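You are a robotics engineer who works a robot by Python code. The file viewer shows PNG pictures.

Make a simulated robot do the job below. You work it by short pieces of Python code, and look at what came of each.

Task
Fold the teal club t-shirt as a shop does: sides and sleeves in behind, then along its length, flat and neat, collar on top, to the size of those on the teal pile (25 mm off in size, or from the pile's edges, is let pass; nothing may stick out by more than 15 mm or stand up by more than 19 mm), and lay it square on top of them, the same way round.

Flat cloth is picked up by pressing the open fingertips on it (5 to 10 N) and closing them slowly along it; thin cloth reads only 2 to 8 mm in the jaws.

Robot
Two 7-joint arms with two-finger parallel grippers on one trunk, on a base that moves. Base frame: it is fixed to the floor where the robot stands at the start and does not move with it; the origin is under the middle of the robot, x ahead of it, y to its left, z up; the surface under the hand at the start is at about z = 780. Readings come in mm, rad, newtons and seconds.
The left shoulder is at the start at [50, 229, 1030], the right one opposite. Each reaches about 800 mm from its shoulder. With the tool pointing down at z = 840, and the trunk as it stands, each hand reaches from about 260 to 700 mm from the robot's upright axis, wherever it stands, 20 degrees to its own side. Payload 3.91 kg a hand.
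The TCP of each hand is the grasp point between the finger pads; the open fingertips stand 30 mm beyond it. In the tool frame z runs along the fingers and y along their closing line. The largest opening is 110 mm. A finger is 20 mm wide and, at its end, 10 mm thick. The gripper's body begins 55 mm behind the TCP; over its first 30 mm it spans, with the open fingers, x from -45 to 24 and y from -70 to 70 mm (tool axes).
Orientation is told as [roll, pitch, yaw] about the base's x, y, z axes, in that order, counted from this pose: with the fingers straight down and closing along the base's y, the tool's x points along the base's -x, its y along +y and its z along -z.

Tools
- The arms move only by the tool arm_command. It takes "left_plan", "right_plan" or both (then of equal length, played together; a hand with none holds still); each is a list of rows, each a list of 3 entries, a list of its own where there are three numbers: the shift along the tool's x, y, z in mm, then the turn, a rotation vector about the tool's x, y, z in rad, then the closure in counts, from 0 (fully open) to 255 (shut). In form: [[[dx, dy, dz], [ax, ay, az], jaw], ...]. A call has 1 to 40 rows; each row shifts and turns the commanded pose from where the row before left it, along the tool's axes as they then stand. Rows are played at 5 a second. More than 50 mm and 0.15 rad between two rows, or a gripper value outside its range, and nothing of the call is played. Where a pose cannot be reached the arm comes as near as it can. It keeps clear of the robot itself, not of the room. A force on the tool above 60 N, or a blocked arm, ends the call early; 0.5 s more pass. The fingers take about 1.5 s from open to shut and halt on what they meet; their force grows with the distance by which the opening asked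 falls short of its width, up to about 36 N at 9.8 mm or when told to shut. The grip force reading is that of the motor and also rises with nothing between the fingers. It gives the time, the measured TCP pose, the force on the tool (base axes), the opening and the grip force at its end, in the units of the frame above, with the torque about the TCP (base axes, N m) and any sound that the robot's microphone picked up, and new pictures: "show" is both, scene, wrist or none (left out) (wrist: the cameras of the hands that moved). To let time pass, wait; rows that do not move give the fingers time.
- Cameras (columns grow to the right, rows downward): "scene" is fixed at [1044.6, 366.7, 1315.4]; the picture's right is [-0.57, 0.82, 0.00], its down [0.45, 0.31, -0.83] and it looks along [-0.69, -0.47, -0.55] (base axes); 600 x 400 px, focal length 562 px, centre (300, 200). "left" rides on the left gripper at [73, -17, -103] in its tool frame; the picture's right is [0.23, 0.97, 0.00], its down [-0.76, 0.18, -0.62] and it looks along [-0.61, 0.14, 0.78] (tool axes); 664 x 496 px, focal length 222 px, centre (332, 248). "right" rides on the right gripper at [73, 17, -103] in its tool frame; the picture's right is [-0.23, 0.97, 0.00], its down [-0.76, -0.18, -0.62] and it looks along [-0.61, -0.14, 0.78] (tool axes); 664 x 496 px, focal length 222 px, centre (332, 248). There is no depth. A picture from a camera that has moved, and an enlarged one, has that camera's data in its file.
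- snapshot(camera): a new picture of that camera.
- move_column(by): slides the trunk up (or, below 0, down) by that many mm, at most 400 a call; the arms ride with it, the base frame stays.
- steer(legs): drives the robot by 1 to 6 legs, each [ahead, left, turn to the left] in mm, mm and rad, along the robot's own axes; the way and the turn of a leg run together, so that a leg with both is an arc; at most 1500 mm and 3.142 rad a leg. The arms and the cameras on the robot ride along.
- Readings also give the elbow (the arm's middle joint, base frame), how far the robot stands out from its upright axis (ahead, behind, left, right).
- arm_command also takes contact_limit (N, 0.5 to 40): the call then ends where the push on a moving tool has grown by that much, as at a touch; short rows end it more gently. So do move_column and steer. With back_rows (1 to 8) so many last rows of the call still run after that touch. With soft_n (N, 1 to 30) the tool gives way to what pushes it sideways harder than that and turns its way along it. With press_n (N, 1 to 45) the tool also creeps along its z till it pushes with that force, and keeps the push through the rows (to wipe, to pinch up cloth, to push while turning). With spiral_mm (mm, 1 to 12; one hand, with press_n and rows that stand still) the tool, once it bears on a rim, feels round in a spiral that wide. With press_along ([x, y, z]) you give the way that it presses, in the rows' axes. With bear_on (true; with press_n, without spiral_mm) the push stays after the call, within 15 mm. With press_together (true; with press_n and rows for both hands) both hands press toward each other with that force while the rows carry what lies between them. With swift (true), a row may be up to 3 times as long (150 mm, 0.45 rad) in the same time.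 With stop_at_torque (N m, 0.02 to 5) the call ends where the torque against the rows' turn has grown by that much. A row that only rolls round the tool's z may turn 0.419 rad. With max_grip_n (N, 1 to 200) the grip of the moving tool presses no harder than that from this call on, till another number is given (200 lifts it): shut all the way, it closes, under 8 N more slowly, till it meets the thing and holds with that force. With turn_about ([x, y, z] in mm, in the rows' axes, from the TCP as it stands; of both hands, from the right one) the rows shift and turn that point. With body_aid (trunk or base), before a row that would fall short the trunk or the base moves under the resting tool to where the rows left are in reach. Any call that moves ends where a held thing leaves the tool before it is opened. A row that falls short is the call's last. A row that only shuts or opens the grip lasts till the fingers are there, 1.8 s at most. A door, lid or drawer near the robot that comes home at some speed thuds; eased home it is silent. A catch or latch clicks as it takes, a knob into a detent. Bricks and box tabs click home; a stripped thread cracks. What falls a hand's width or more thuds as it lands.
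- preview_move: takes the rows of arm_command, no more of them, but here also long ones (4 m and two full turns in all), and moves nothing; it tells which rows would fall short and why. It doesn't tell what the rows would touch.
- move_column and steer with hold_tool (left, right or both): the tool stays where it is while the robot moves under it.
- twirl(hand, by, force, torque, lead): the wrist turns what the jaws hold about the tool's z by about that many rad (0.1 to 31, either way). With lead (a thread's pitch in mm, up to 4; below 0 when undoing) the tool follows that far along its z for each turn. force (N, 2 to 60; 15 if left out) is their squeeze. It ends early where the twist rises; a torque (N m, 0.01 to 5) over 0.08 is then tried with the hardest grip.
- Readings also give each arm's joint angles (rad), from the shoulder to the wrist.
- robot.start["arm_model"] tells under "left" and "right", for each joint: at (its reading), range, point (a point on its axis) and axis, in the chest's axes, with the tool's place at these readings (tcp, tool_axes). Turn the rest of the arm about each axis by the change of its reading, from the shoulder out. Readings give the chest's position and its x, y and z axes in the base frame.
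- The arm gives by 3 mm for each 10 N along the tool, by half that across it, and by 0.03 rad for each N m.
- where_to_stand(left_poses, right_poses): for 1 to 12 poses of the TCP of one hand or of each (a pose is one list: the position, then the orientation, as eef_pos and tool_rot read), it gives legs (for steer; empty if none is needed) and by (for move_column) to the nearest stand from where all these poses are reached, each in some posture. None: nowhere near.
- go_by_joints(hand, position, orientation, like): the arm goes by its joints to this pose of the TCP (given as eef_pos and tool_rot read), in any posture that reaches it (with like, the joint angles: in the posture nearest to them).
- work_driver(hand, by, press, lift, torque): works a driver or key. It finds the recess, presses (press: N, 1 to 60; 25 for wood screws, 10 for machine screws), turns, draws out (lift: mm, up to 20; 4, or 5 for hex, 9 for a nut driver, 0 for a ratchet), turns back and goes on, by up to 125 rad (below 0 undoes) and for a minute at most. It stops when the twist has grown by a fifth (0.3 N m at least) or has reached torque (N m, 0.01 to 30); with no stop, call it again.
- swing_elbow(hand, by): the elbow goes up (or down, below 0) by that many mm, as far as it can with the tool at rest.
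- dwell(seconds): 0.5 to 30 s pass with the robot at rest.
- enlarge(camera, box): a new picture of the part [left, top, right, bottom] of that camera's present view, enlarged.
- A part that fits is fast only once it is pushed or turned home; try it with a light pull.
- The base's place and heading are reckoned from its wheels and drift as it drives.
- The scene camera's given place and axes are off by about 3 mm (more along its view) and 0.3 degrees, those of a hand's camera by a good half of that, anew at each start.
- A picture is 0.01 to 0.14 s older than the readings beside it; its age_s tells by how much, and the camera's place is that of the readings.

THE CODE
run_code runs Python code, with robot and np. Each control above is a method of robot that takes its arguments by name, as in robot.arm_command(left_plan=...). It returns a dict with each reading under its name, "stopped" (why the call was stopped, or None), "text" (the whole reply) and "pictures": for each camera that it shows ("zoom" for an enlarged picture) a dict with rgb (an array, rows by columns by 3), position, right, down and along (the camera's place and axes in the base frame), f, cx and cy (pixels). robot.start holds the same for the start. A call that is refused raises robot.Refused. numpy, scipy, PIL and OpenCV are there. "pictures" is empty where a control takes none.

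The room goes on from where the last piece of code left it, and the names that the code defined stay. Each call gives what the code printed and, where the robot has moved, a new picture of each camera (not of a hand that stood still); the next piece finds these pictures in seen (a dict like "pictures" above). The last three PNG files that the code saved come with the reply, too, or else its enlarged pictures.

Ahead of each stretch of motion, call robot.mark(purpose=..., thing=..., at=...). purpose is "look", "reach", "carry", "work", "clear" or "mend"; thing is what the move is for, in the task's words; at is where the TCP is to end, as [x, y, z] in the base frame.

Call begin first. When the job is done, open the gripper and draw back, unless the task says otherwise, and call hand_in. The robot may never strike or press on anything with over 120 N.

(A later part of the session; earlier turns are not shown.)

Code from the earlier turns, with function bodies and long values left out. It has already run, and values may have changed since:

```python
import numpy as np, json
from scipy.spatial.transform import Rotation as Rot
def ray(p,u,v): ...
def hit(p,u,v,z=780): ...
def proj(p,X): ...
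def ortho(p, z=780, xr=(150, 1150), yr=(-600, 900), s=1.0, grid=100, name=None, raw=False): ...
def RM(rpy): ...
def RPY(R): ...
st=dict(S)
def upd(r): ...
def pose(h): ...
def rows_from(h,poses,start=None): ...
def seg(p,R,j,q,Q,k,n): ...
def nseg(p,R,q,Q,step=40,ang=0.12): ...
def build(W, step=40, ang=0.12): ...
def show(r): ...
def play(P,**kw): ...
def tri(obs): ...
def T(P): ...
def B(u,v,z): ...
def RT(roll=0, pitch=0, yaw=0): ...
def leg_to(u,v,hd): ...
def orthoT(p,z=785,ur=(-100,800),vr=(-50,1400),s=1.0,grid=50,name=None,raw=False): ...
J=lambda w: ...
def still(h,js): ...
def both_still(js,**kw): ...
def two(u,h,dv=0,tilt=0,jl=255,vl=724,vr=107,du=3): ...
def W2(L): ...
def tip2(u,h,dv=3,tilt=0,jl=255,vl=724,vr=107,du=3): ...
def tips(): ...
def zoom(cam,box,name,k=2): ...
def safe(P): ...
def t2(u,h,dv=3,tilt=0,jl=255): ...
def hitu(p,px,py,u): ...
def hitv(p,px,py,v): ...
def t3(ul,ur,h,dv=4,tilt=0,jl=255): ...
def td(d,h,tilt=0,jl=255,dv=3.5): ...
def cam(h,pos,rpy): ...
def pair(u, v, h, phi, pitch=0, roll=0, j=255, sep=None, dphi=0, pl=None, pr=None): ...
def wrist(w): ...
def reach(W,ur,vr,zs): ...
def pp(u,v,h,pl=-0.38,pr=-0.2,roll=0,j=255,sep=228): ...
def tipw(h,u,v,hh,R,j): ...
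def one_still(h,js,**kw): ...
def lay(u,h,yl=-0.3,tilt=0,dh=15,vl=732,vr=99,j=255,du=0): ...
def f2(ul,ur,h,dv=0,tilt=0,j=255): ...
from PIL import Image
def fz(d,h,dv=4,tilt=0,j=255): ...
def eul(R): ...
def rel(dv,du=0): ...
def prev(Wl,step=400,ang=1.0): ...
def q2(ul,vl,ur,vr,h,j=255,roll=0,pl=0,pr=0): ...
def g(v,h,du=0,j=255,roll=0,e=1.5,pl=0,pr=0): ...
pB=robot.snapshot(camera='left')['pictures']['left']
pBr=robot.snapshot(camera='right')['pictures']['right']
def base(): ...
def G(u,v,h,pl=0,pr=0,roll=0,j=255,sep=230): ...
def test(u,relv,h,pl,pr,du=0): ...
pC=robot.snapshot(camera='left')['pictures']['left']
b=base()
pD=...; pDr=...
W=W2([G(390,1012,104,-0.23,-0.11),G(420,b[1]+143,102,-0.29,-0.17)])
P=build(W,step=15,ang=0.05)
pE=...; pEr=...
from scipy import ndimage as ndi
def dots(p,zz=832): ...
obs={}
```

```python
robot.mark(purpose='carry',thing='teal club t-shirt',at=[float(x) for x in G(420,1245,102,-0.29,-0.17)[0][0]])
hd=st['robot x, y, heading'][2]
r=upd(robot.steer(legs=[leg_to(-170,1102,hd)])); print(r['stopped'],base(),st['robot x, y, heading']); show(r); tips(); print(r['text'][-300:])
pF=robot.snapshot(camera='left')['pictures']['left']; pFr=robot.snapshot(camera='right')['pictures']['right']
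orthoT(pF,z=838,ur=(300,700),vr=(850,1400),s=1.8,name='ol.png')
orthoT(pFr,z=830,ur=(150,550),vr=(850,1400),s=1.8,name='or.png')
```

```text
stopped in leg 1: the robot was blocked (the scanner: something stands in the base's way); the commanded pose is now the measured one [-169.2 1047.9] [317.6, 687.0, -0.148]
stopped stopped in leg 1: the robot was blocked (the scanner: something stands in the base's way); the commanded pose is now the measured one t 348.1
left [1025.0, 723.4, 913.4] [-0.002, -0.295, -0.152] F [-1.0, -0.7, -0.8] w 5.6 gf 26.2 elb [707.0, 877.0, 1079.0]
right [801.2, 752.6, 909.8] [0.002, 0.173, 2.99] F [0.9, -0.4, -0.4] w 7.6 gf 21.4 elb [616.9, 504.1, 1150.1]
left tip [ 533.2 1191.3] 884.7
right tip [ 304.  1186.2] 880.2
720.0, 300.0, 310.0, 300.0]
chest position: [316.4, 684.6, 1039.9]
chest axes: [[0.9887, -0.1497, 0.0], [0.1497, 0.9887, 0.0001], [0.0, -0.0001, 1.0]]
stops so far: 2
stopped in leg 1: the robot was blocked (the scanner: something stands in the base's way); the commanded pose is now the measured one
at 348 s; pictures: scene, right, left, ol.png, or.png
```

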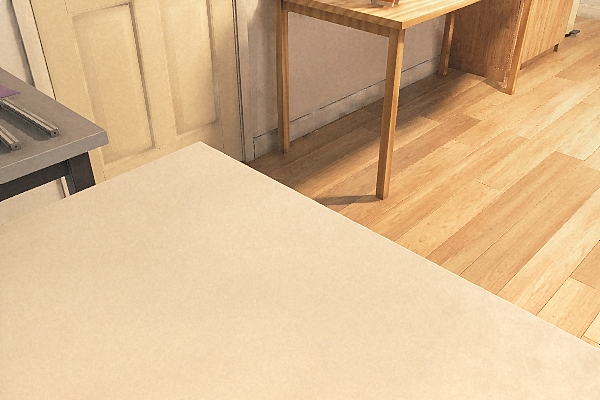

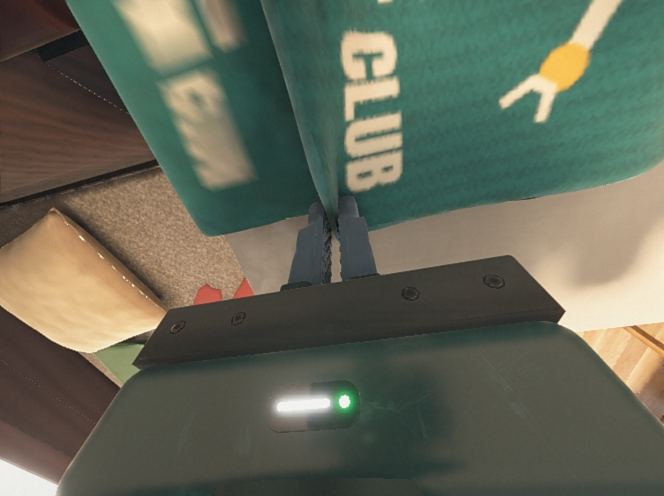

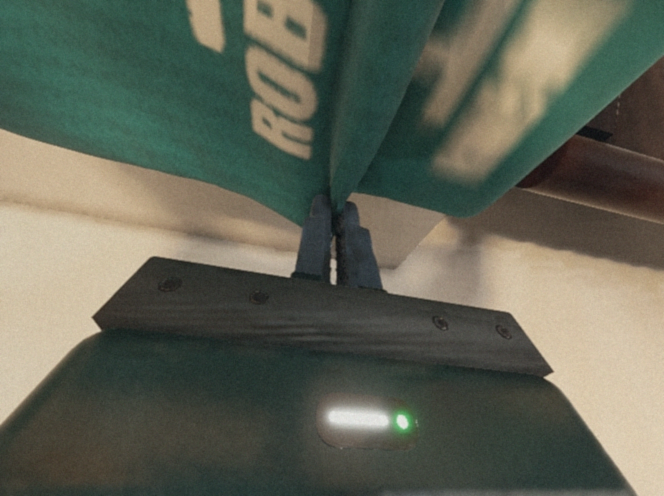

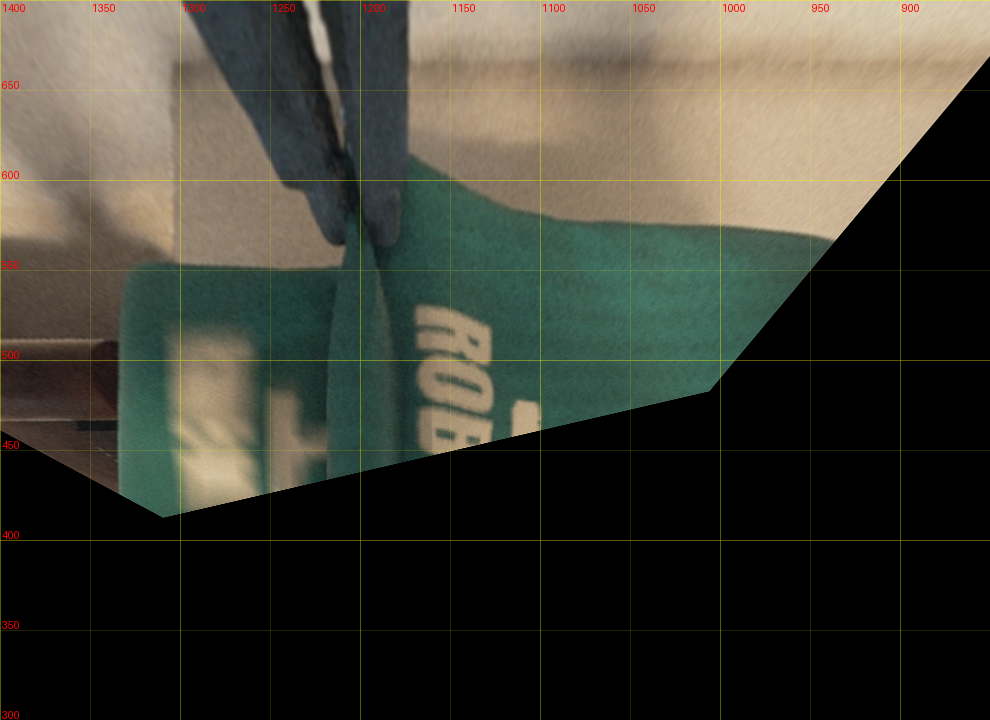

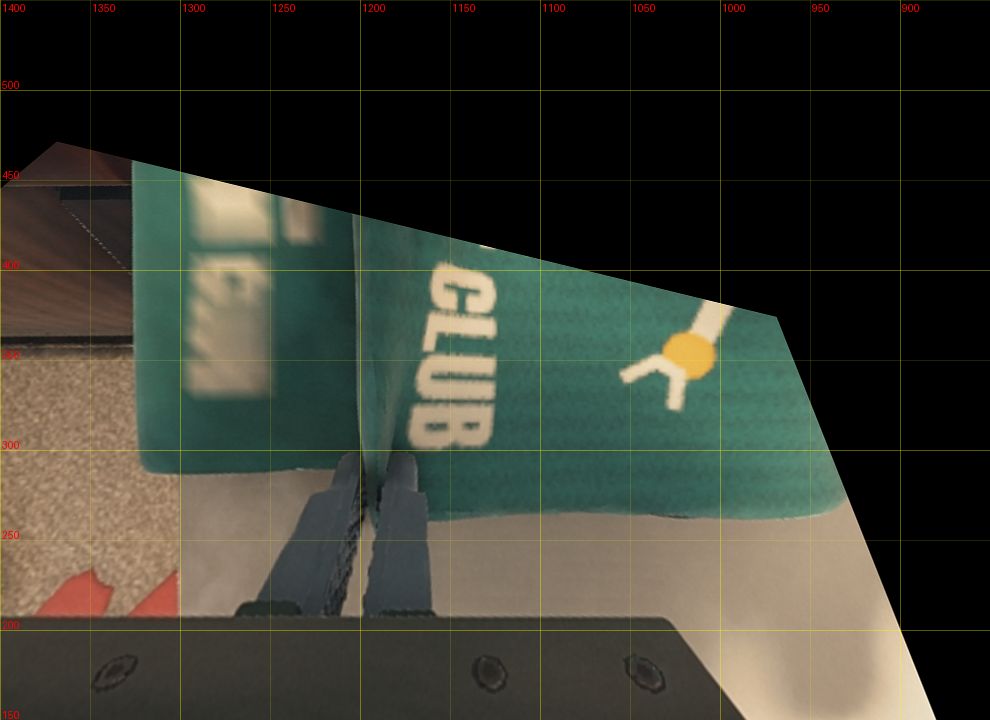

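```python
b=base(); print(b, st['robot x, y, heading'])
zoom('right',[60,0,360,300],'a.png',1.3); zoom('left',[340,0,664,300],'b.png',1.3)
def PL(w): return [float(x) for x in w[0]]+eul(w[1])
for v,pl_,pr_ in [(1305,-0.29,-0.17),(1325,-0.29,-0.17),(1325,-0.45,-0.3),(1290,-0.29,-0.17)]:
    a,c=G(424,v,66,pl_,pr_)
    t=robot.where_to_stand(left_poses=[PL(a)],right_poses=[PL(c)]); print(v,pl_,t['text'].replace('\n',' | '))
print(robot.start['text'][:1200])
```

```text
[-169.2 1047.9] [317.6, 687.0, -0.148]
1305 -0.29 legs: None | by: None
1325 -0.29 legs: None | by: None
1325 -0.45 legs: None | by: None
1290 -0.29 legs: None | by: None
clock: 0.0
left_eef_pos: [393.3, 145.0, 1106.4]
left_tool_rot: [-0.002, 0.004, 0.005]
left_wrist_force: [0.0, 0.0, 0.0]
left_torque: [0.0, 0.0, 0.0]
left_grip_width: 110.0
left_finger_force: 0.1
left_joint angles: [2.506, 0.574, -1.95, 1.651, -0.799, 1.705, -2.161]
left_elbow: [215.8, 381.9, 1243.1]
right_eef_pos: [391.1, -146.7, 1012.5]
right_tool_rot: [0.002, 0.01, 0.002]
right_wrist_force: [0.0, 0.0, 0.0]
right_torque: [0.0, 0.0, 0.0]
right_grip_width: 110.0
right_finger_force: 0.2
right_joint angles: [2.091, 0.707, -1.637, 1.878, -1.1, 1.71, -1.951]
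right_elbow: [265.9, -415.0, 1152.0]
trunk travel left (down, up): [-250.0, 253.0]
robot x, y, heading: [1.3, 0.3, 0.001]
stands out: [440.0, 300.0, 450.0, 480.0]
chest position: [-0.1, -0.3, 1030.0]
chest axes: [[1.0, 0.0, 0.0], [0.0, 1.0, 0.0], [0.0, 0.0, 1.0]]
at 348 s; pictures: scene, a.png, b.png
```

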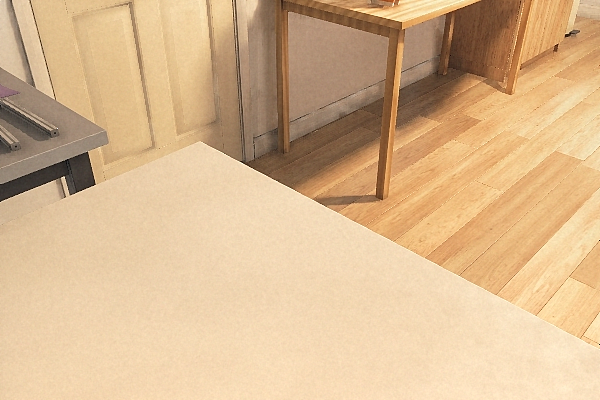

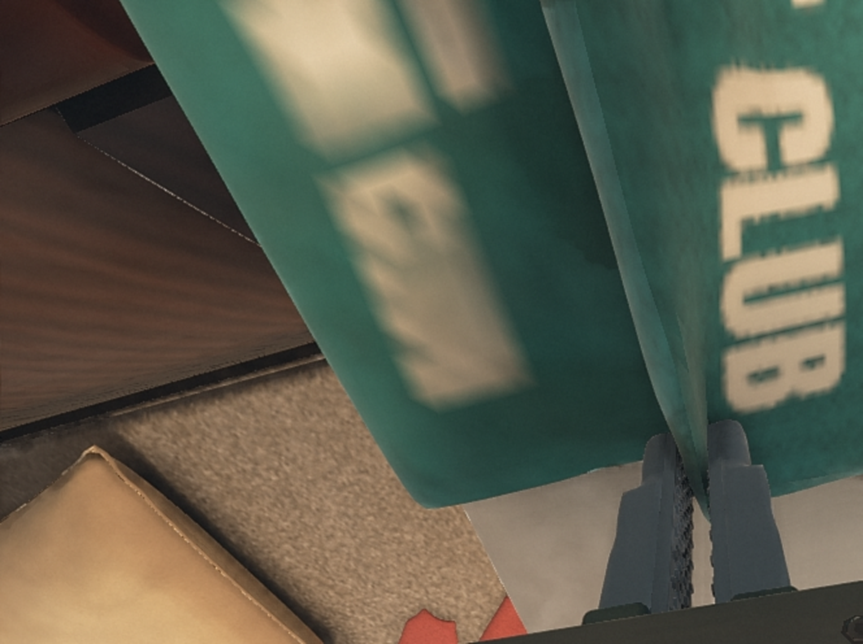

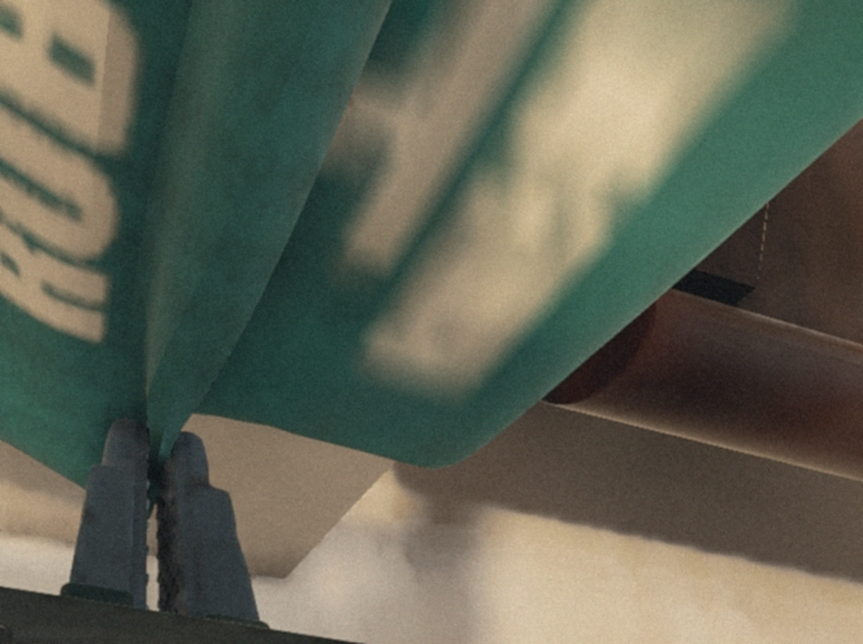

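```python
Image.fromarray(robot.start['pictures']['scene']['rgb']).resize((1200,800),Image.LANCZOS).save('a.png')
b=base(); hd=st['robot x, y, heading'][2]
def emul(wp,bu,bv,dh):
    # pose wp as seen from a base at (bu,bv), turned by dh: same arm shape from the present base
    p,R,j=wp; c_new=B(bu,bv,0); c_now=B(b[0],b[1],0); Q=Rot.from_rotvec([0,0,-dh]).as_matrix()
    return (c_now+Q@(np.asarray(p)-c_new),Q@R,j)
def test2(wps,bu,bv,dh):
    P=build(W2([(emul(a,bu,bv,dh),emul(c,bu,bv,dh)) for a,c in wps]),step=60,ang=0.3)
    t=robot.preview_move(**{k+'_plan':rows_from(k,P[k]) for k in P})['text']
    return 'ok' if t.startswith('every') else t[:125]
for bu,bv,dh in [(-169,1048,0.2),(-190,1060,0.15),(-190,1060,0.2),(-200,1070,0.15),(-200,1090,0.1),(-220,1100,0.1)]:
    for pl_,pr_ in [(-0.35,-0.22),(-0.42,-0.28),(-0.5,-0.36),(-0.58,-0.44)]:
        t=test2([G(424,1215,150,pl_-0.06,pr_-0.06),G(424,1305,66,pl_,pr_),G(424,1325,70,pl_,pr_)],bu,bv,dh)
        if t=='ok': break
    print(bu,bv,dh,pl_,t)
```

```text
-169 1048 0.2 -0.58 right hand would fall short: row 6, 7 (row 6: the arm would meet the other arm; short by 24.0 mm and 0.017 rad; no clear post
-190 1060 0.15 -0.58 right hand would fall short: row 4, 5, 6 (row 4: the arm would meet the other arm; short by 5.0 mm and 0.0 rad; no clear post
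-190 1060 0.2 -0.58 left hand would fall short: row 3, 6 (row 3: the arm would meet the other arm; short by 15.0 mm and 0.035 rad; no clear postu
-200 1070 0.15 -0.58 left hand would fall short: row 4, 5 (row 4: the arm would meet the other arm; short by 14.0 mm and 0.0 rad; the last pose is
-200 1090 0.1 -0.58 right hand would fall short: row 5, 6 (row 5: the arm would meet the other arm; short by 14.0 mm and 0.0 rad; the last pose i
-220 1100 0.1 -0.58 left hand would fall short: row 2, 3, 6 (row 2: the arm would meet the other arm; short by 12.0 mm and 0.035 rad; no clear po
at 348 s; pictures: scene, a.png
```

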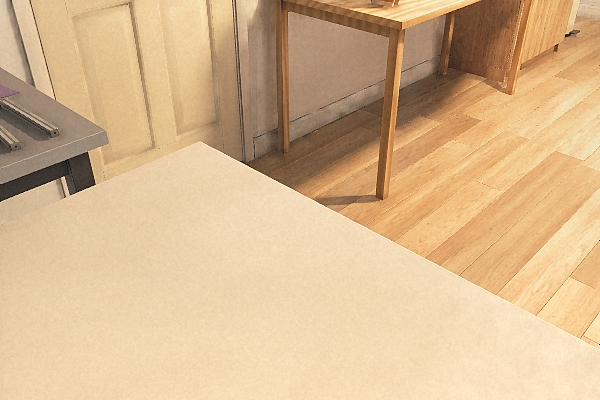

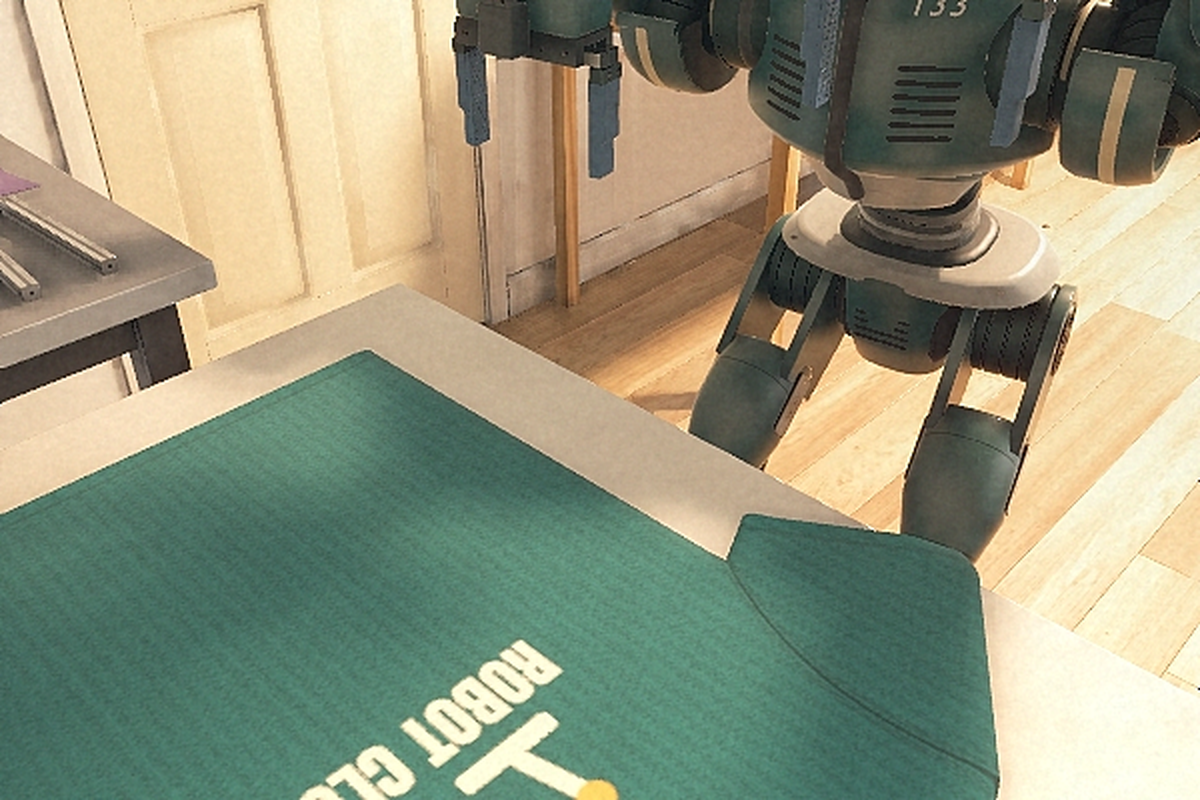

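```python
from scipy.optimize import least_squares
p0=robot.start['pictures']['scene']
def sym(p,pl_,pr_,c=(0,0),h=0):
    f=np.array([np.cos(h),np.sin(h),0]); l=np.array([-np.sin(h),np.cos(h),0])
    def res(x):
        o=[]
        for s,q_ in((1,pl_),(-1,pr_)):
            X=np.array([c[0],c[1],x[2]])+f*x[0]+l*s*x[1]; u_,v_,a_=proj(p,X[None]); o+=[u_[0]-q_[0],v_[0]-q_[1]]
        return o
    s=least_squares(res,[0,130,600]); return s.x.round(),np.round(s.fun,1)
print('hip',sym(p0,(1015/2,340/2),(805/2,268/2)))
print('thigh top',sym(p0,(960/2,425/2),(742/2,350/2)))
print('thigh low',sym(p0,(950/2,520/2),(730/2,420/2)))
for k in ['S','Sc','Sc2','L1','L2','R2','Le','Ri','z4','z3','z1','zl0','zr0','zp','zl','zs2','za','zb','zc']:
    p=globals()[k]
    if isinstance(p,dict) and 'rgb' in p: print(k,p['rgb'].shape,T(p['position']),round(p['position'][2]),np.round(p['along'],2))
    else: print(k,type(p))
```

```text
hip (array([-120.,  131.,  682.]), array([ 0.8, -2.7, -0.8,  2.9]))
thigh top (array([ 38., 129., 650.]), array([ 0.2, -0.6, -0.2,  0.7]))
thigh low (array([ 37., 141., 536.]), array([ 1.4, -3.9, -1.6,  4.3]))
S <class 'dict'>
Sc (400, 600, 3) [598.1 841.8] 1315 [-0.69 -0.47 -0.55]
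Sc2 (400, 600, 3) [598.1 841.8] 1315 [-0.69 -0.47 -0.55]
L1 (496, 664, 3) [-45.9 659.1] 1300 [ 0.96  0.14 -0.26]
L2 (496, 664, 3) [144.9 698.1] 1299 [ 0.97 -0.   -0.26]
R2 (496, 664, 3) [ 87.2 284.7] 1116 [ 0.57 -0.23 -0.79]
Le (496, 664, 3) [-80.6 495.9] 1210 [ 0.6   0.14 -0.78]
Ri (496, 664, 3) [-42.  240.2] 1117 [ 0.6  -0.14 -0.79]
z4 (496, 664, 3) [144.9 698.1] 1299 [ 0.97 -0.   -0.26]
z3 (496, 664, 3) [-45.9 659.1] 1300 [ 0.96  0.14 -0.26]
z1 (496, 664, 3) [-45.9 659.1] 1300 [ 0.96  0.14 -0.26]
zl0 <class 'float'>
zr0 <class 'float'>
zp (496, 664, 3) [233.4 655.4] 1455 [-0.05  0.62 -0.78]
zl (496, 664, 3) [371.6 754.9] 1111 [ 0.62  0.05 -0.78]
zs2 (400, 600, 3) [598.1 841.8] 1315 [-0.69 -0.47 -0.55]
za (400, 600, 3) [598.1 841.8] 1315 [-0.69 -0.47 -0.55]
zb (400, 600, 3) [598.1 841.8] 1315 [-0.69 -0.47 -0.55]
zc (496, 664, 3) [116.8 174.3] 1230 [-0.24 -0.58 -0.78]
at 348 s; pictures: none, as the robot has not moved
```

```python
def test3(wps,bu,bv,dz,dh=0):
    E=lambda w:(lambda x:(x[0]-[0,0,dz],x[1],x[2]))(emul(w,bu,bv,dh))
    P=build(W2([(E(a),E(c)) for a,c in wps]),step=45,ang=0.2)
    t=robot.preview_move(**{k+'_plan':rows_from(k,P[k]) for k in P})['text']
    return 'ok' if t.startswith('every') else t[:135]
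print(st['trunk travel left (down, up)'])
for dz in (120,170,210,235):
    for bv in (1048,1140,1160):
        if bv==1048: wps=[G(420,1189,102,-0.29,-0.17),G(424,1215,160,-0.29,-0.17)]
        else: wps=[G(424,1215,160,-0.33,-0.21),G(424,1260,130,-0.31,-0.19),G(424,1305,66,-0.29,-0.17),G(424,1322,70,-0.29,-0.17),G(424,1322,120,-0.29,-0.17)]
        print(dz,bv,test3(wps,-169,bv,dz))
```

```text
[-260.0, 243.0]
120 1048 ok
120 1140 left hand would fall short: row 7 (row 7: the arm would meet the other arm; short by 19.0 mm and 0.0 rad; another posture of the arm re
120 1160 left hand would fall short: row 3, 7 (row 3: the arm would meet the other arm; short by 3.0 mm and 0.0 rad; the last pose is in reach w
170 1048 left hand would fall short: row 4 (row 4: the arm would meet the other arm; short by 4.0 mm and 0.0 rad; the last pose is in reach with
170 1140 left hand would fall short: row 6, 7 (row 6: the arm would meet the other arm; short by 21.0 mm and 0.0 rad; the last pose is in reach 
170 1160 left hand would fall short: row 4, 8 (row 4: the arm would meet the other arm; short by 16.0 mm and 0.0 rad; the last pose is in reach 
210 1048 left hand would fall short: row 5 (row 5: the arm would meet the other arm; short by 38.0 mm and 0.0 rad; the last pose is in reach wit
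210 1140 left hand would fall short: row 4, 7, 8 (row 4: the arm would meet the other arm; short by 16.0 mm and 0.0 rad; the last pose is in rea
210 1160 left hand would fall short: row 4, 7, 8 (row 4: the arm would meet the other arm; short by 37.0 mm and 0.0 rad; the last pose is in rea
235 1048 left hand would fall short: row 5, 6 (row 5: the arm would meet the other arm; short by 25.0 mm and 0.0 rad; the last pose is in reach 
235 1140 left hand would fall short: row 5, 8, 9 (row 5: the arm would meet the other arm; short by 34.0 mm and 0.0 rad; the last pose is in rea
235 1160 left hand would fall short: row 4, 5, 8, 9 (row 4: the arm would meet the other arm; short by 14.0 mm and 0.0 rad; the last pose is in
at 348 s; pictures: scene
```

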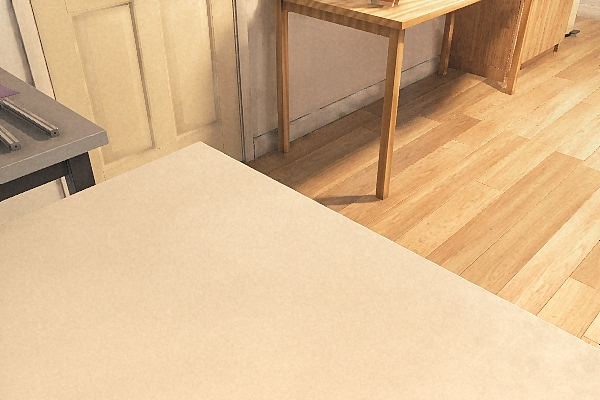

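```python
def test3(wps,bu,bv,dz,dh=0,step=13):
    E=lambda w:(lambda x:(x[0]-[0,0,dz],x[1],x[2]))(emul(w,bu,bv,dh))
    Wl=W2([(E(a),E(c)) for a,c in wps])
    while True:
        P=build(Wl,step=step,ang=0.08)
        if len(P['left'])<=40: break
        step+=1
    t=robot.preview_move(**{k+'_plan':rows_from(k,P[k]) for k in P})['text']
    return 'ok' if t.startswith('every') else '%d rows: '%len(P['left'])+t[:125]
for dz in (120,170,210,235):
    for bv in (1048,1140,1160):
        if bv==1048: wps=[G(420,1189,102,-0.29,-0.17),G(424,1215,160,-0.29,-0.17)]
        else: wps=[G(424,1215,160,-0.36,-0.25),G(424,1260,130,-0.33,-0.22),G(424,1305,66,-0.29,-0.18),G(424,1322,70,-0.29,-0.18),G(424,1322,120,-0.29,-0.18)]
        print(dz,bv,test3(wps,-169,bv,dz))
print('turns')
for bu,bv,dh in [(-169,1048,0.2),(-190,1060,0.15),(-190,1060,0.2),(-200,1090,0.1),(-220,1100,0.1)]:
    for pl_,pr_ in [(-0.35,-0.24),(-0.42,-0.31),(-0.5,-0.39),(-0.58,-0.47)]:
        t=test3([G(424,1215,150,pl_-0.06,pr_-0.06),G(424,1305,66,pl_,pr_),G(424,1322,70,pl_,pr_)],bu,bv,0,dh,step=10)
        if t=='ok': break
    print(bu,bv,dh,pl_,t)
print('roll')
for ro in (0.2,0.3,0.35,0.4):
    print(ro,test3([G(424,1215,150,-0.29,-0.17,ro/2),G(424,1305,66,-0.29,-0.17,ro),G(424,1322,70,-0.29,-0.17,ro)],-169,1048,0,step=10))
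```

```text
120 1048 ok
120 1140 26 rows: left hand would fall short: row 19 (row 19: the arm would meet the other arm; short by 10.0 mm and 0.0 rad; another posture o
120 1160 ok
170 1048 19 rows: left hand would fall short: row 14 (row 14: the arm would meet the other arm; short by 3.0 mm and 0.0 rad; the last pose is i
170 1140 29 rows: left hand would fall short: row 19, 20, 21, 22, 23 (row 19: the arm would meet the other arm; short by 4.0 mm and 0.0 rad; th
170 1160 29 rows: left hand would fall short: row 18, 21, 23 (row 18: the arm would meet the other arm; short by 6.0 mm and 0.0 rad; the last p
210 1048 22 rows: left hand would fall short: row 14, 15, 16, 17 (row 14: the arm would meet the other arm; short by 3.0 mm and 0.0 rad; the la
210 1140 31 rows: left hand would fall short: row 19, 20, 21, 22, 23, 24, 25 (row 19: the arm is stretched; short by 5.0 mm and 0.0 rad; the la
210 1160 32 rows: left hand would fall short: row 14, 21, 23, 25 (row 14: the arm would meet the other arm; short by 9.0 mm and 0.0 rad; the la
235 1048 24 rows: left hand would fall short: row 14, 15, 16, 17, 18, 19 (row 14: the arm would meet the other arm; short by 3.0 mm and 0.0 rad
235 1140 33 rows: left hand would fall short: row 15, 20, 21, 22, 23, 24, 25, 26, 27 (row 15: the arm is stretched; short by 7.0 mm and 0.0 rad
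235 1160 34 rows: left hand would fall short: row 14, 15, 16, 22, 24, 25, 26, 27, 28 (row 14: the arm is stretched; short by 6.0 mm and 0.0 rad
turns
-169 1048 0.2 -0.58 28 rows: right hand would fall short: row 24, 25, 26, 27, 28 (row 24: the arm would meet the other arm; short by 4.0 mm and 0.0 rad; t
-190 1060 0.15 -0.58 26 rows: right hand would fall short: row 20, 21, 22, 23, 24, 25, 26 (row 20: the arm would meet the other arm; short by 5.0 mm and 0.
-190 1060 0.2 -0.58 30 rows: left hand would fall short: row 15 (row 15: the arm would meet the other arm; short by 4.0 mm and 0.017 rad; no clear posture
-200 1090 0.1 -0.58 26 rows: right hand would fall short: row 24, 25 (row 24: the arm would meet the other arm; short by 4.0 mm and 0.0 rad; the last pose
-220 1100 0.1 -0.58 28 rows: left hand would fall short: row 9, 10, 11, 12 (row 9: the arm would meet the other arm; short by 5.0 mm and 0.017 rad; no cle
roll
0.2 21 rows: right hand would fall short: row 15, 16, 17, 18, 19, 20, 21 (row 15: joint 2 at its end (1 is at the shoulder); short by 4.0 
0.3 21 rows: left hand would fall short: row 4, 5 (row 4: the arm would meet the other arm; short by 9.0 mm and 0.017 rad; another posture
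0.35 21 rows: left hand would fall short: row 4, 5 (row 4: the arm would meet the other arm; short by 8.0 mm and 0.017 rad; another posture
0.4 21 rows: left hand would fall short: row 4 (row 4: the arm would meet the other arm; short by 7.0 mm and 0.035 rad; another posture of
at 348 s; pictures: scene
```

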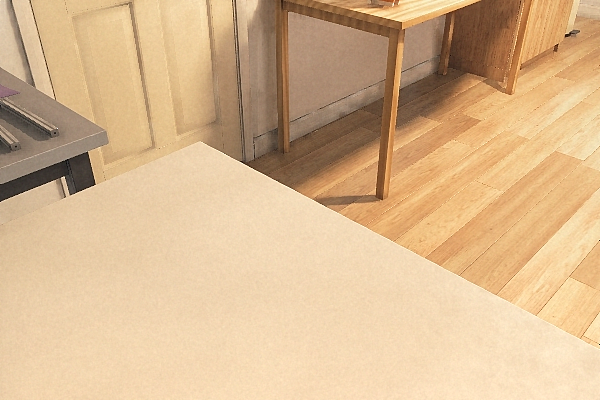

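```python
def G2(u,v,h,pl=-0.27,pr=-0.15,rl=0,rr=0,j=255,sep=230,dvl=2,dvr=-2,dhl=0):
    return tipw('left',u+sep/2,v+dvl,h+dhl,RT(rl,pl,0),j),tipw('right',u-sep/2,v+dvr,h,RT(rr,pr,-np.pi),j)
def tst(wps,step=11):
    while True:
        P=build(W2(wps),step=step,ang=0.06)
        if len(P['left'])<=40: break
        step+=1
    t=robot.preview_move(**{k+'_plan':rows_from(k,P[k]) for k in P})['text']
    return 'ok' if t.startswith('every') else '%d rows: '%len(P['left'])+t[:160]
for pl_,pr_ in [(-0.33,-0.2),(-0.33,-0.12),(-0.38,-0.2),(-0.3,-0.1)]:
    A=[G2(420,1178,140,pl_,pr_,0,0.03),G2(421,1170,176,pl_-0.03,pr_,0,0.08),G2(426,1245,176,pl_,pr_,0,0.2)]
    Bq=[G2(426,1275,132,pl_+0.03,pr_,0,0.26),G2(426,1290,100,pl_+0.06,pr_,0,0.3),G2(426,1305,68,pl_+0.06,pr_,-0.05,0.33),G2(426,1340,68,pl_+0.06,pr_,-0.05,0.46,j=J(50)),G2(426,1340,110,pl_+0.06,pr_,-0.05,0.46,j=J(50))]
    print(pl_,pr_,tst(A),'|',tst(A+Bq))
```

```text
-0.33 -0.2 ok | 36 rows: left hand would fall short: row 31, 35 (row 31: joint 7 at its end (1 is at the shoulder); short by 9.0 mm and 0.0 rad; another posture of the arm reaches the l
-0.33 -0.12 ok | 36 rows: left hand would fall short: row 31, 35 (row 31: joint 7 at its end (1 is at the shoulder); short by 9.0 mm and 0.0 rad; another posture of the arm reaches the l
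-0.38 -0.2 ok | 36 rows: right hand would fall short: row 32, 35 (row 32: joint 2 at its end (1 is at the shoulder); short by 10.0 mm and 0.035 rad; no clear posture reaches the last po
-0.3 -0.1 15 rows: right hand would fall short: row 14, 15 (row 14: the arm would meet the other arm; short by 6.0 mm and 0.017 rad; the last pose is in reach with the trunk moved | 36 rows: left hand would fall short: row 27, 30, 32 (row 27: joint 7 at its end (1 is at the shoulder); short by 9.0 mm and 0.017 rad; no clear posture reaches the last
at 348 s; pictures: scene
```

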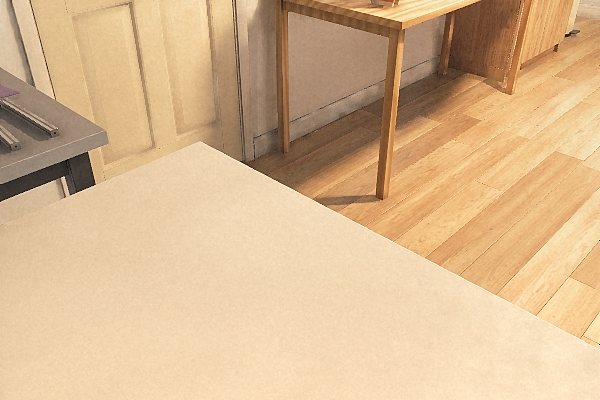

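```python
print(st['left_joint angles'],st['right_joint angles'],st["left joints allow a turn about the tool's z of"],st["right joints allow a turn about the tool's z of"])
print([j['range'] for j in robot.start['arm_model']['left']['joints']] if 'joints' in robot.start['arm_model']['left'] else robot.start['arm_model']['left'])
def G2(u,v,h,pl=-0.27,pr=-0.15,rl=0,rr=0,j=255,sep=230,dvl=2,dvr=-2,dhl=0,yl=0,yr=0):
    return tipw('left',u+sep/2,v+dvl,h+dhl,RT(rl,pl,yl),j),tipw('right',u-sep/2,v+dvr,h,RT(rr,pr,-np.pi+yr),j)
A=[G2(420,1178,140,-0.33,-0.19,0,0.03),G2(421,1170,176,-0.36,-0.2,0,0.08),G2(426,1245,176,-0.33,-0.2,0,0.2)]
for rl,yl,pl_ in [(0,0,-0.27),(0.05,0,-0.27),(0,0.08,-0.27),(0,-0.08,-0.27),(0,0,-0.32),(0.1,0,-0.3)]:
    Bq=[G2(426,1275,132,-0.3,-0.2,0,0.27),G2(426,1290,100,pl_,-0.2,0,0.31),G2(426,1305,68,pl_,-0.2,0,0.35),G2(426,1335,68,pl_,-0.2,rl,0.47,j=J(50),yl=yl),G2(426,1335,110,pl_,-0.2,rl,0.47,j=J(50),yl=yl)]
    print(rl,yl,pl_,tst(A+Bq))
```

```text
[1.709, 0.126, -1.733, 0.55, -1.496, 1.34, -2.714] [1.976, -0.25, -1.93, 1.126, -1.176, 1.307, 1.283] [0.175, -5.76] [1.745, -0.698]
{'at': [2.50594, 0.57474, -1.94901, 1.65073, -0.80006, 1.70501, -2.16002], 'range': [[-1.15192, 2.96706], [-0.40143, 2.56563], [-2.56563, 2.56563], [0.03491, 2.51327], [-2.86234, 2.86234], [-2.00713, 2.00713], [-3.00197, 3.00197]], 'point': [[50.0, 164.6, 0.0], [50.0, 229.0, 0.0], [96.3, 279.6, 62.8], [216.4, 381.9, 213.1], [280.6, 312.7, 239.6], [393.9, 145.2, 266.7], [393.7, 145.2, 211.7]], 'axis': [[0.0, -1.0, 0.0], [-0.8047, 0.0, 0.5937], [-0.4984, -0.5436, -0.6754], [0.6286, 0.3099, -0.7133], [-0.5554, 0.8209, -0.1327], [0.8285, 0.56, -0.0033], [0.0034, 0.0009, 1.0]], 'slides': [False, False, False, False, False, False, False], 'tcp': [393.3, 145.1, 76.7], 'tool_axes':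 [[-1.0, -0.0051, 0.0034], [-0.0051, 1.0, -0.0009], [-0.0034, -0.0009, -1.0]]}
0 0 -0.27 35 rows: left hand would fall short: row 33 (row 33: joint 7 at its end (1 is at the shoulder); short by 11.0 mm and 0.0 rad; another posture of the arm reaches the last
0.05 0 -0.27 35 rows: left hand would fall short: row 35 (row 35: joint 7 at its end (1 is at the shoulder); short by 11.0 mm and 0.0 rad; another posture of the arm reaches the last
0 0.08 -0.27 ok
0 -0.08 -0.27 35 rows: left hand would fall short: row 30, 31 (row 30: joint 7 at its end (1 is at the shoulder); short by 8.0 mm and 0.017 rad; another posture of the arm reaches the
0 0 -0.32 ok
0.1 0 -0.3 ok
at 348 s; pictures: scene
```

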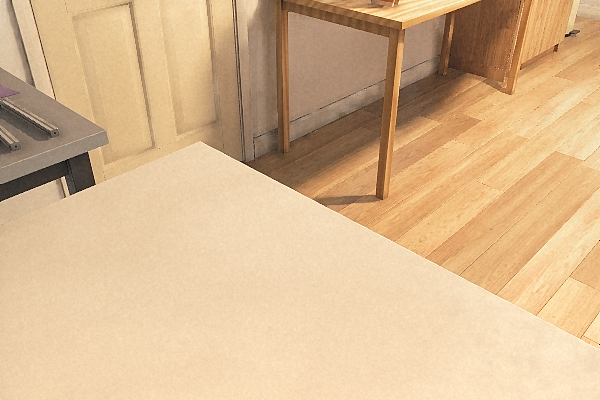

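```python
def views(r,tag=''):
    pl_=r['pictures']['left']; pr_=r['pictures']['right']
    a=orthoT(pl_,z=840,ur=(330,680),vr=(850,1400),s=1.8); c=orthoT(pr_,z=832,ur=(170,520),vr=(850,1400),s=1.8)
    I=Image.new('RGB',(a.width,a.height+c.height)); I.paste(a,(0,0)); I.paste(c,(0,a.height)); I.save('v%s.png'%tag); return pl_,pr_
W=W2([G2(419,1180,138,-0.33,-0.19,0,0.03),G2(420,1174,176,-0.36,-0.2,0,0.08),G2(424,1210,177,-0.35,-0.2,0,0.14)]); P=build(W,step=11,ang=0.06)
robot.mark(purpose='carry',thing='teal club t-shirt',at=[float(x) for x in W['left'][-1][0]])
if safe(P):
    r=play(P,show='both'); tips(); pG,pGr=views(r)
```

```text
every row is in reach
stopped None t 351.2
left [1032.0, 742.9, 987.3] [-0.002, -0.353, -0.152] F [-1.4, -0.9, -0.9] w 5.6 gf 26.0 elb [701.1, 884.0, 1113.0]
right [808.4, 769.2, 983.5] [-0.145, 0.197, 2.958] F [1.4, -0.8, -0.6] w 7.4 gf 21.0 elb [607.8, 494.1, 1175.0]
left tip [ 538.8 1211.7] 959.1
right tip [ 309.3 1207.9] 954.4
at 351 s; pictures: scene, right, left, v.png
```

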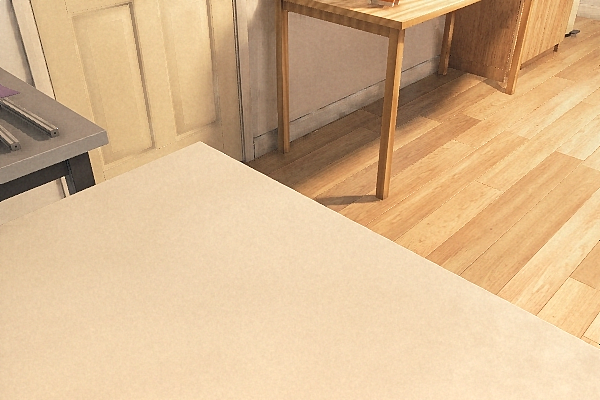

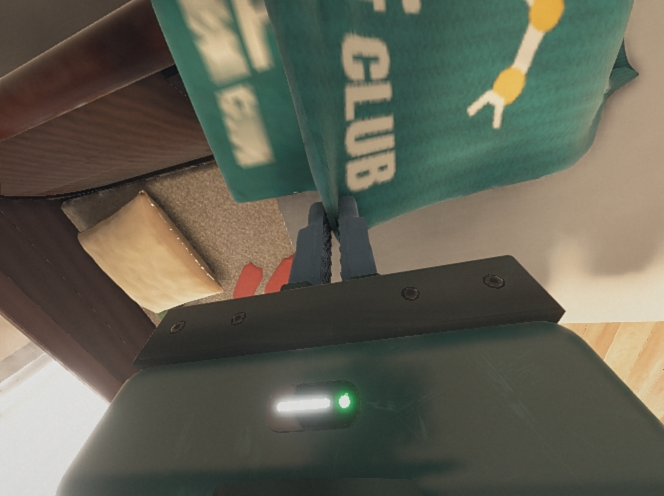

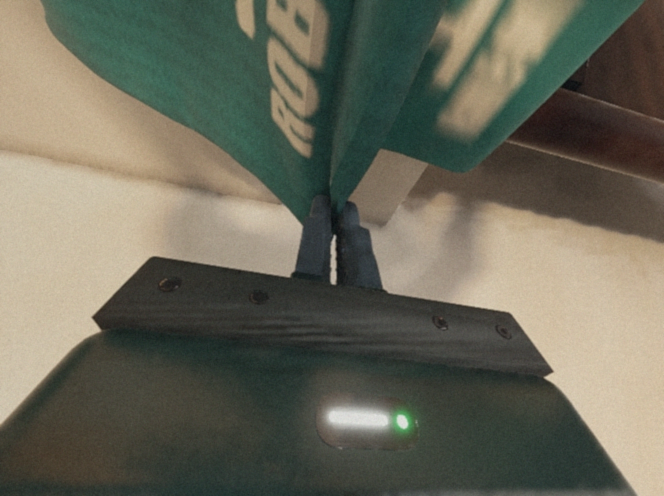

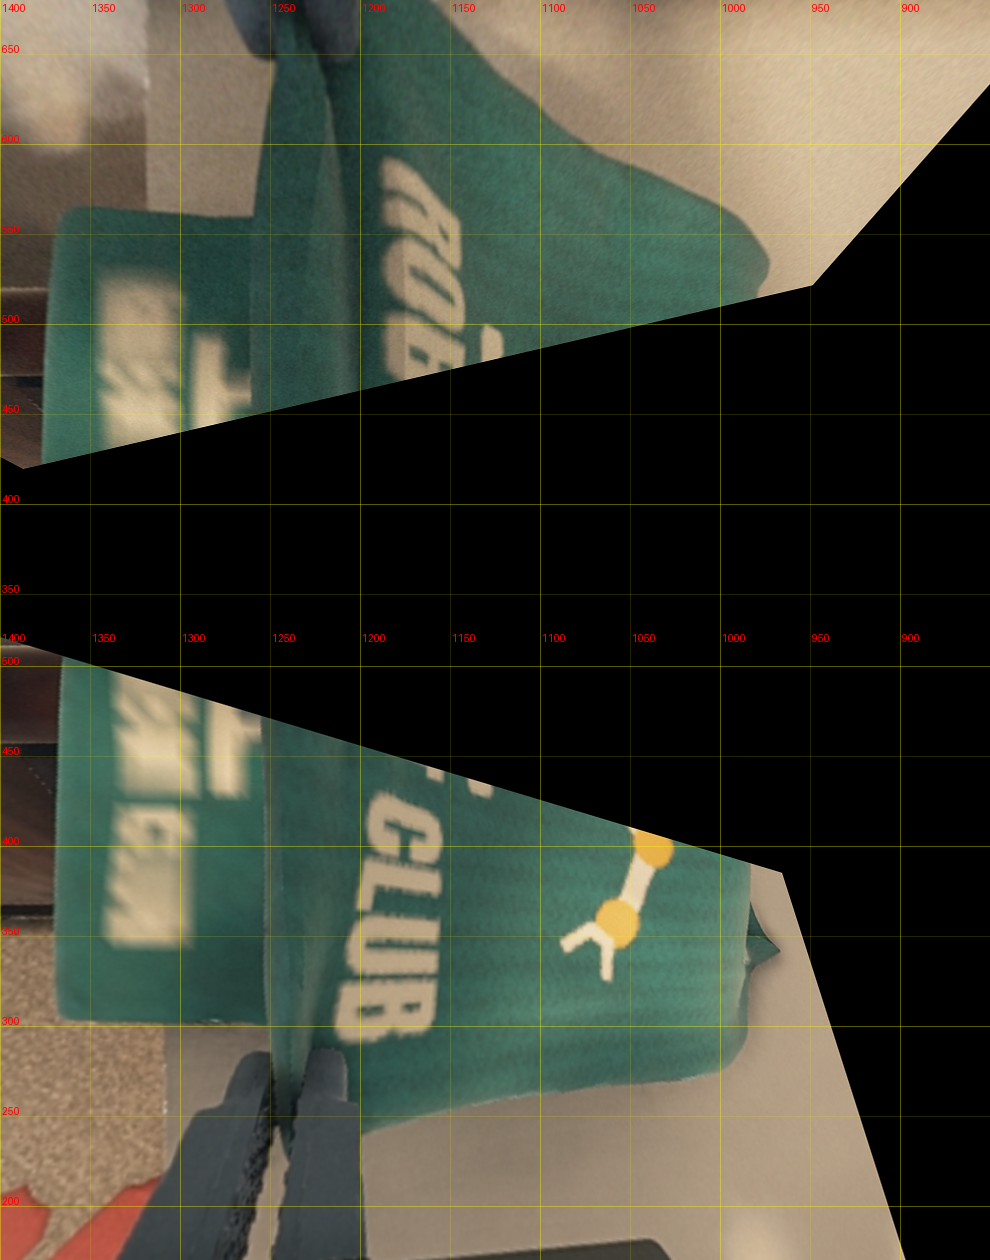

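```python
zoom('right',[440,0,664,230],'a.png',1.3)
wps=[G2(425,1207,165,-0.35,-0.2,0,0.13),G2(425,1220,140,-0.33,-0.2,0,0.11),G2(426,1230,105,-0.31,-0.19,0,0.09,dhl=3),G2(426,1234,67,-0.29,-0.18,0,0.07,dhl=5)]
P=build(W2(wps),step=11,ang=0.06)
robot.mark(purpose='mend',thing='teal club t-shirt',at=[float(x) for x in wps[-1][0][0]])
if safe(P):
    r=play(P,show='both'); tips(); pH,pHr=views(r)
```

```text
every row is in reach
stopped None t 354.7
left [1039.4, 766.8, 885.7] [0.002, -0.288, -0.152] F [0.4, -0.7, 3.1] w 5.6 gf 25.8 elb [710.1, 892.0, 1062.1]
right [813.7, 795.0, 876.4] [-0.067, 0.183, 2.981] F [1.3, 0.0, 4.5] w 7.4 gf 22.1 elb [620.0, 538.0, 1114.9]
left tip [ 540.6 1236.5] 856.9
right tip [ 310.2 1232. ] 847.0
at 355 s; pictures: scene, right, left, a.png, v.png
```

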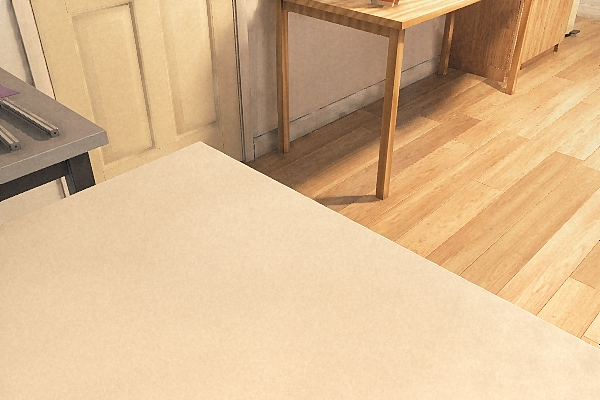

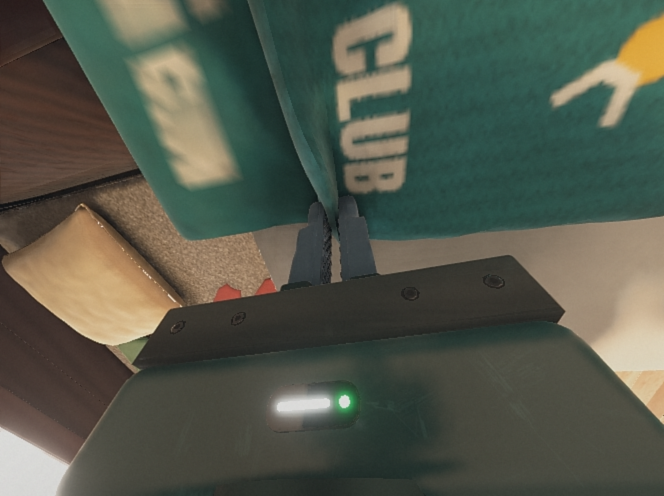

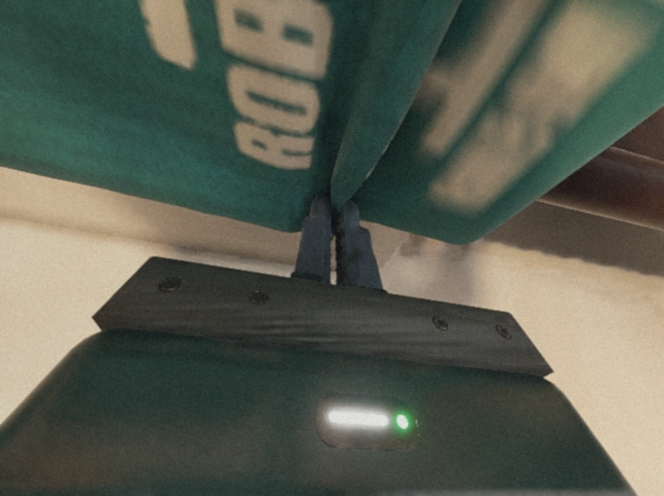

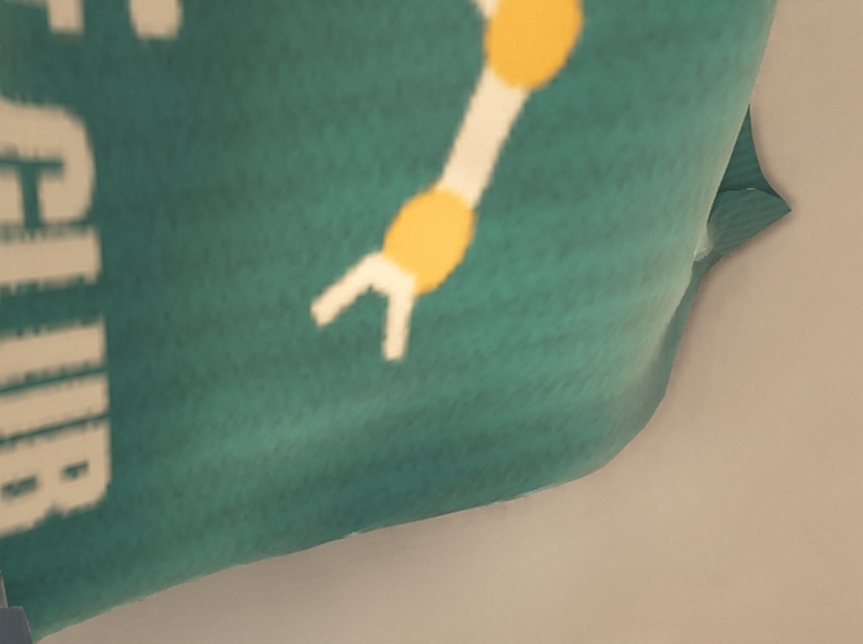

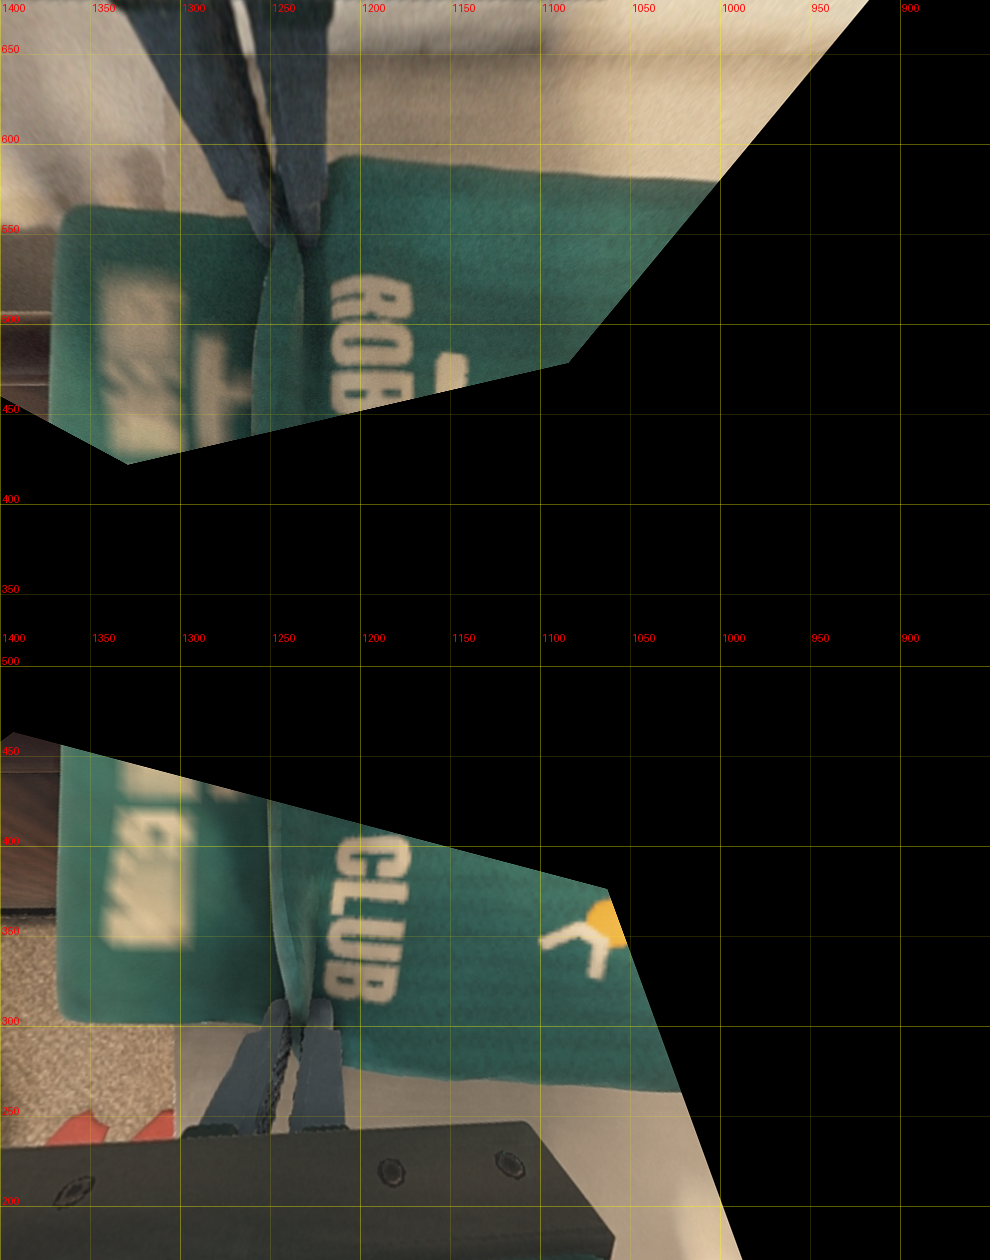

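```python
rel_=[G2(426,1236,71,-0.29,-0.18,0,0.08,J(12),dhl=6),G2(426,1240,72,-0.29,-0.18,0,0.09,J(22),dhl=6),G2(426,1244,72,-0.29,-0.18,0,0.1,J(32),dhl=6),G2(426,1248,73,-0.29,-0.18,0,0.11,J(42),dhl=6),G2(426,1251,78,-0.29,-0.18,0,0.12,J(50),dhl=6),G2(426,1250,100,-0.3,-0.18,0,0.12,J(56),dhl=6),G2(424,1230,128,-0.32,-0.19,0,0.08,J(70),dhl=6)]
for pl_,pr_ in [(-0.38,-0.22),(-0.41,-0.25),(-0.44,-0.28),(-0.47,-0.31)]:
    wps=rel_+[G2(420,1150,135,(pl_-0.33)/2-0.02,(pr_-0.2)/2,0,0,J(90),dhl=6),G2(417,1080,125,pl_,pr_,0,0,J(90),sep=226,dhl=6)]
    t=tst(wps+[G2(417,1080,66,pl_,pr_,0,0,J(90),sep=226,dhl=6)],step=14); print(pl_,t)
    if t=='ok': break
P=build(W2(wps),step=16,ang=0.06)
robot.mark(purpose='mend',thing='teal club t-shirt',at=[float(x) for x in wps[-1][0][0]])
if t=='ok' and safe(P):
    r=play(P,show='both'); tips(); pI,pIr=views(r)
```

```text
-0.38 ok
every row is in reach
stopped None t 360.5
left [1003.5, 616.7, 938.1] [0.0, -0.375, -0.153] F [-0.1, -1.0, -0.7] w 89.8 gf 0.0 elb [689.0, 798.1, 1085.1]
right [783.8, 645.4, 930.9] [0.0, 0.213, 2.988] F [0.4, 0.1, 0.2] w 90.0 gf 0.0 elb [599.9, 397.0, 1187.1]
left tip [ 530.4 1082.7] 910.2
right tip [ 304.3 1077.6] 901.6
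at 361 s; pictures: scene, right, left, v.png
```

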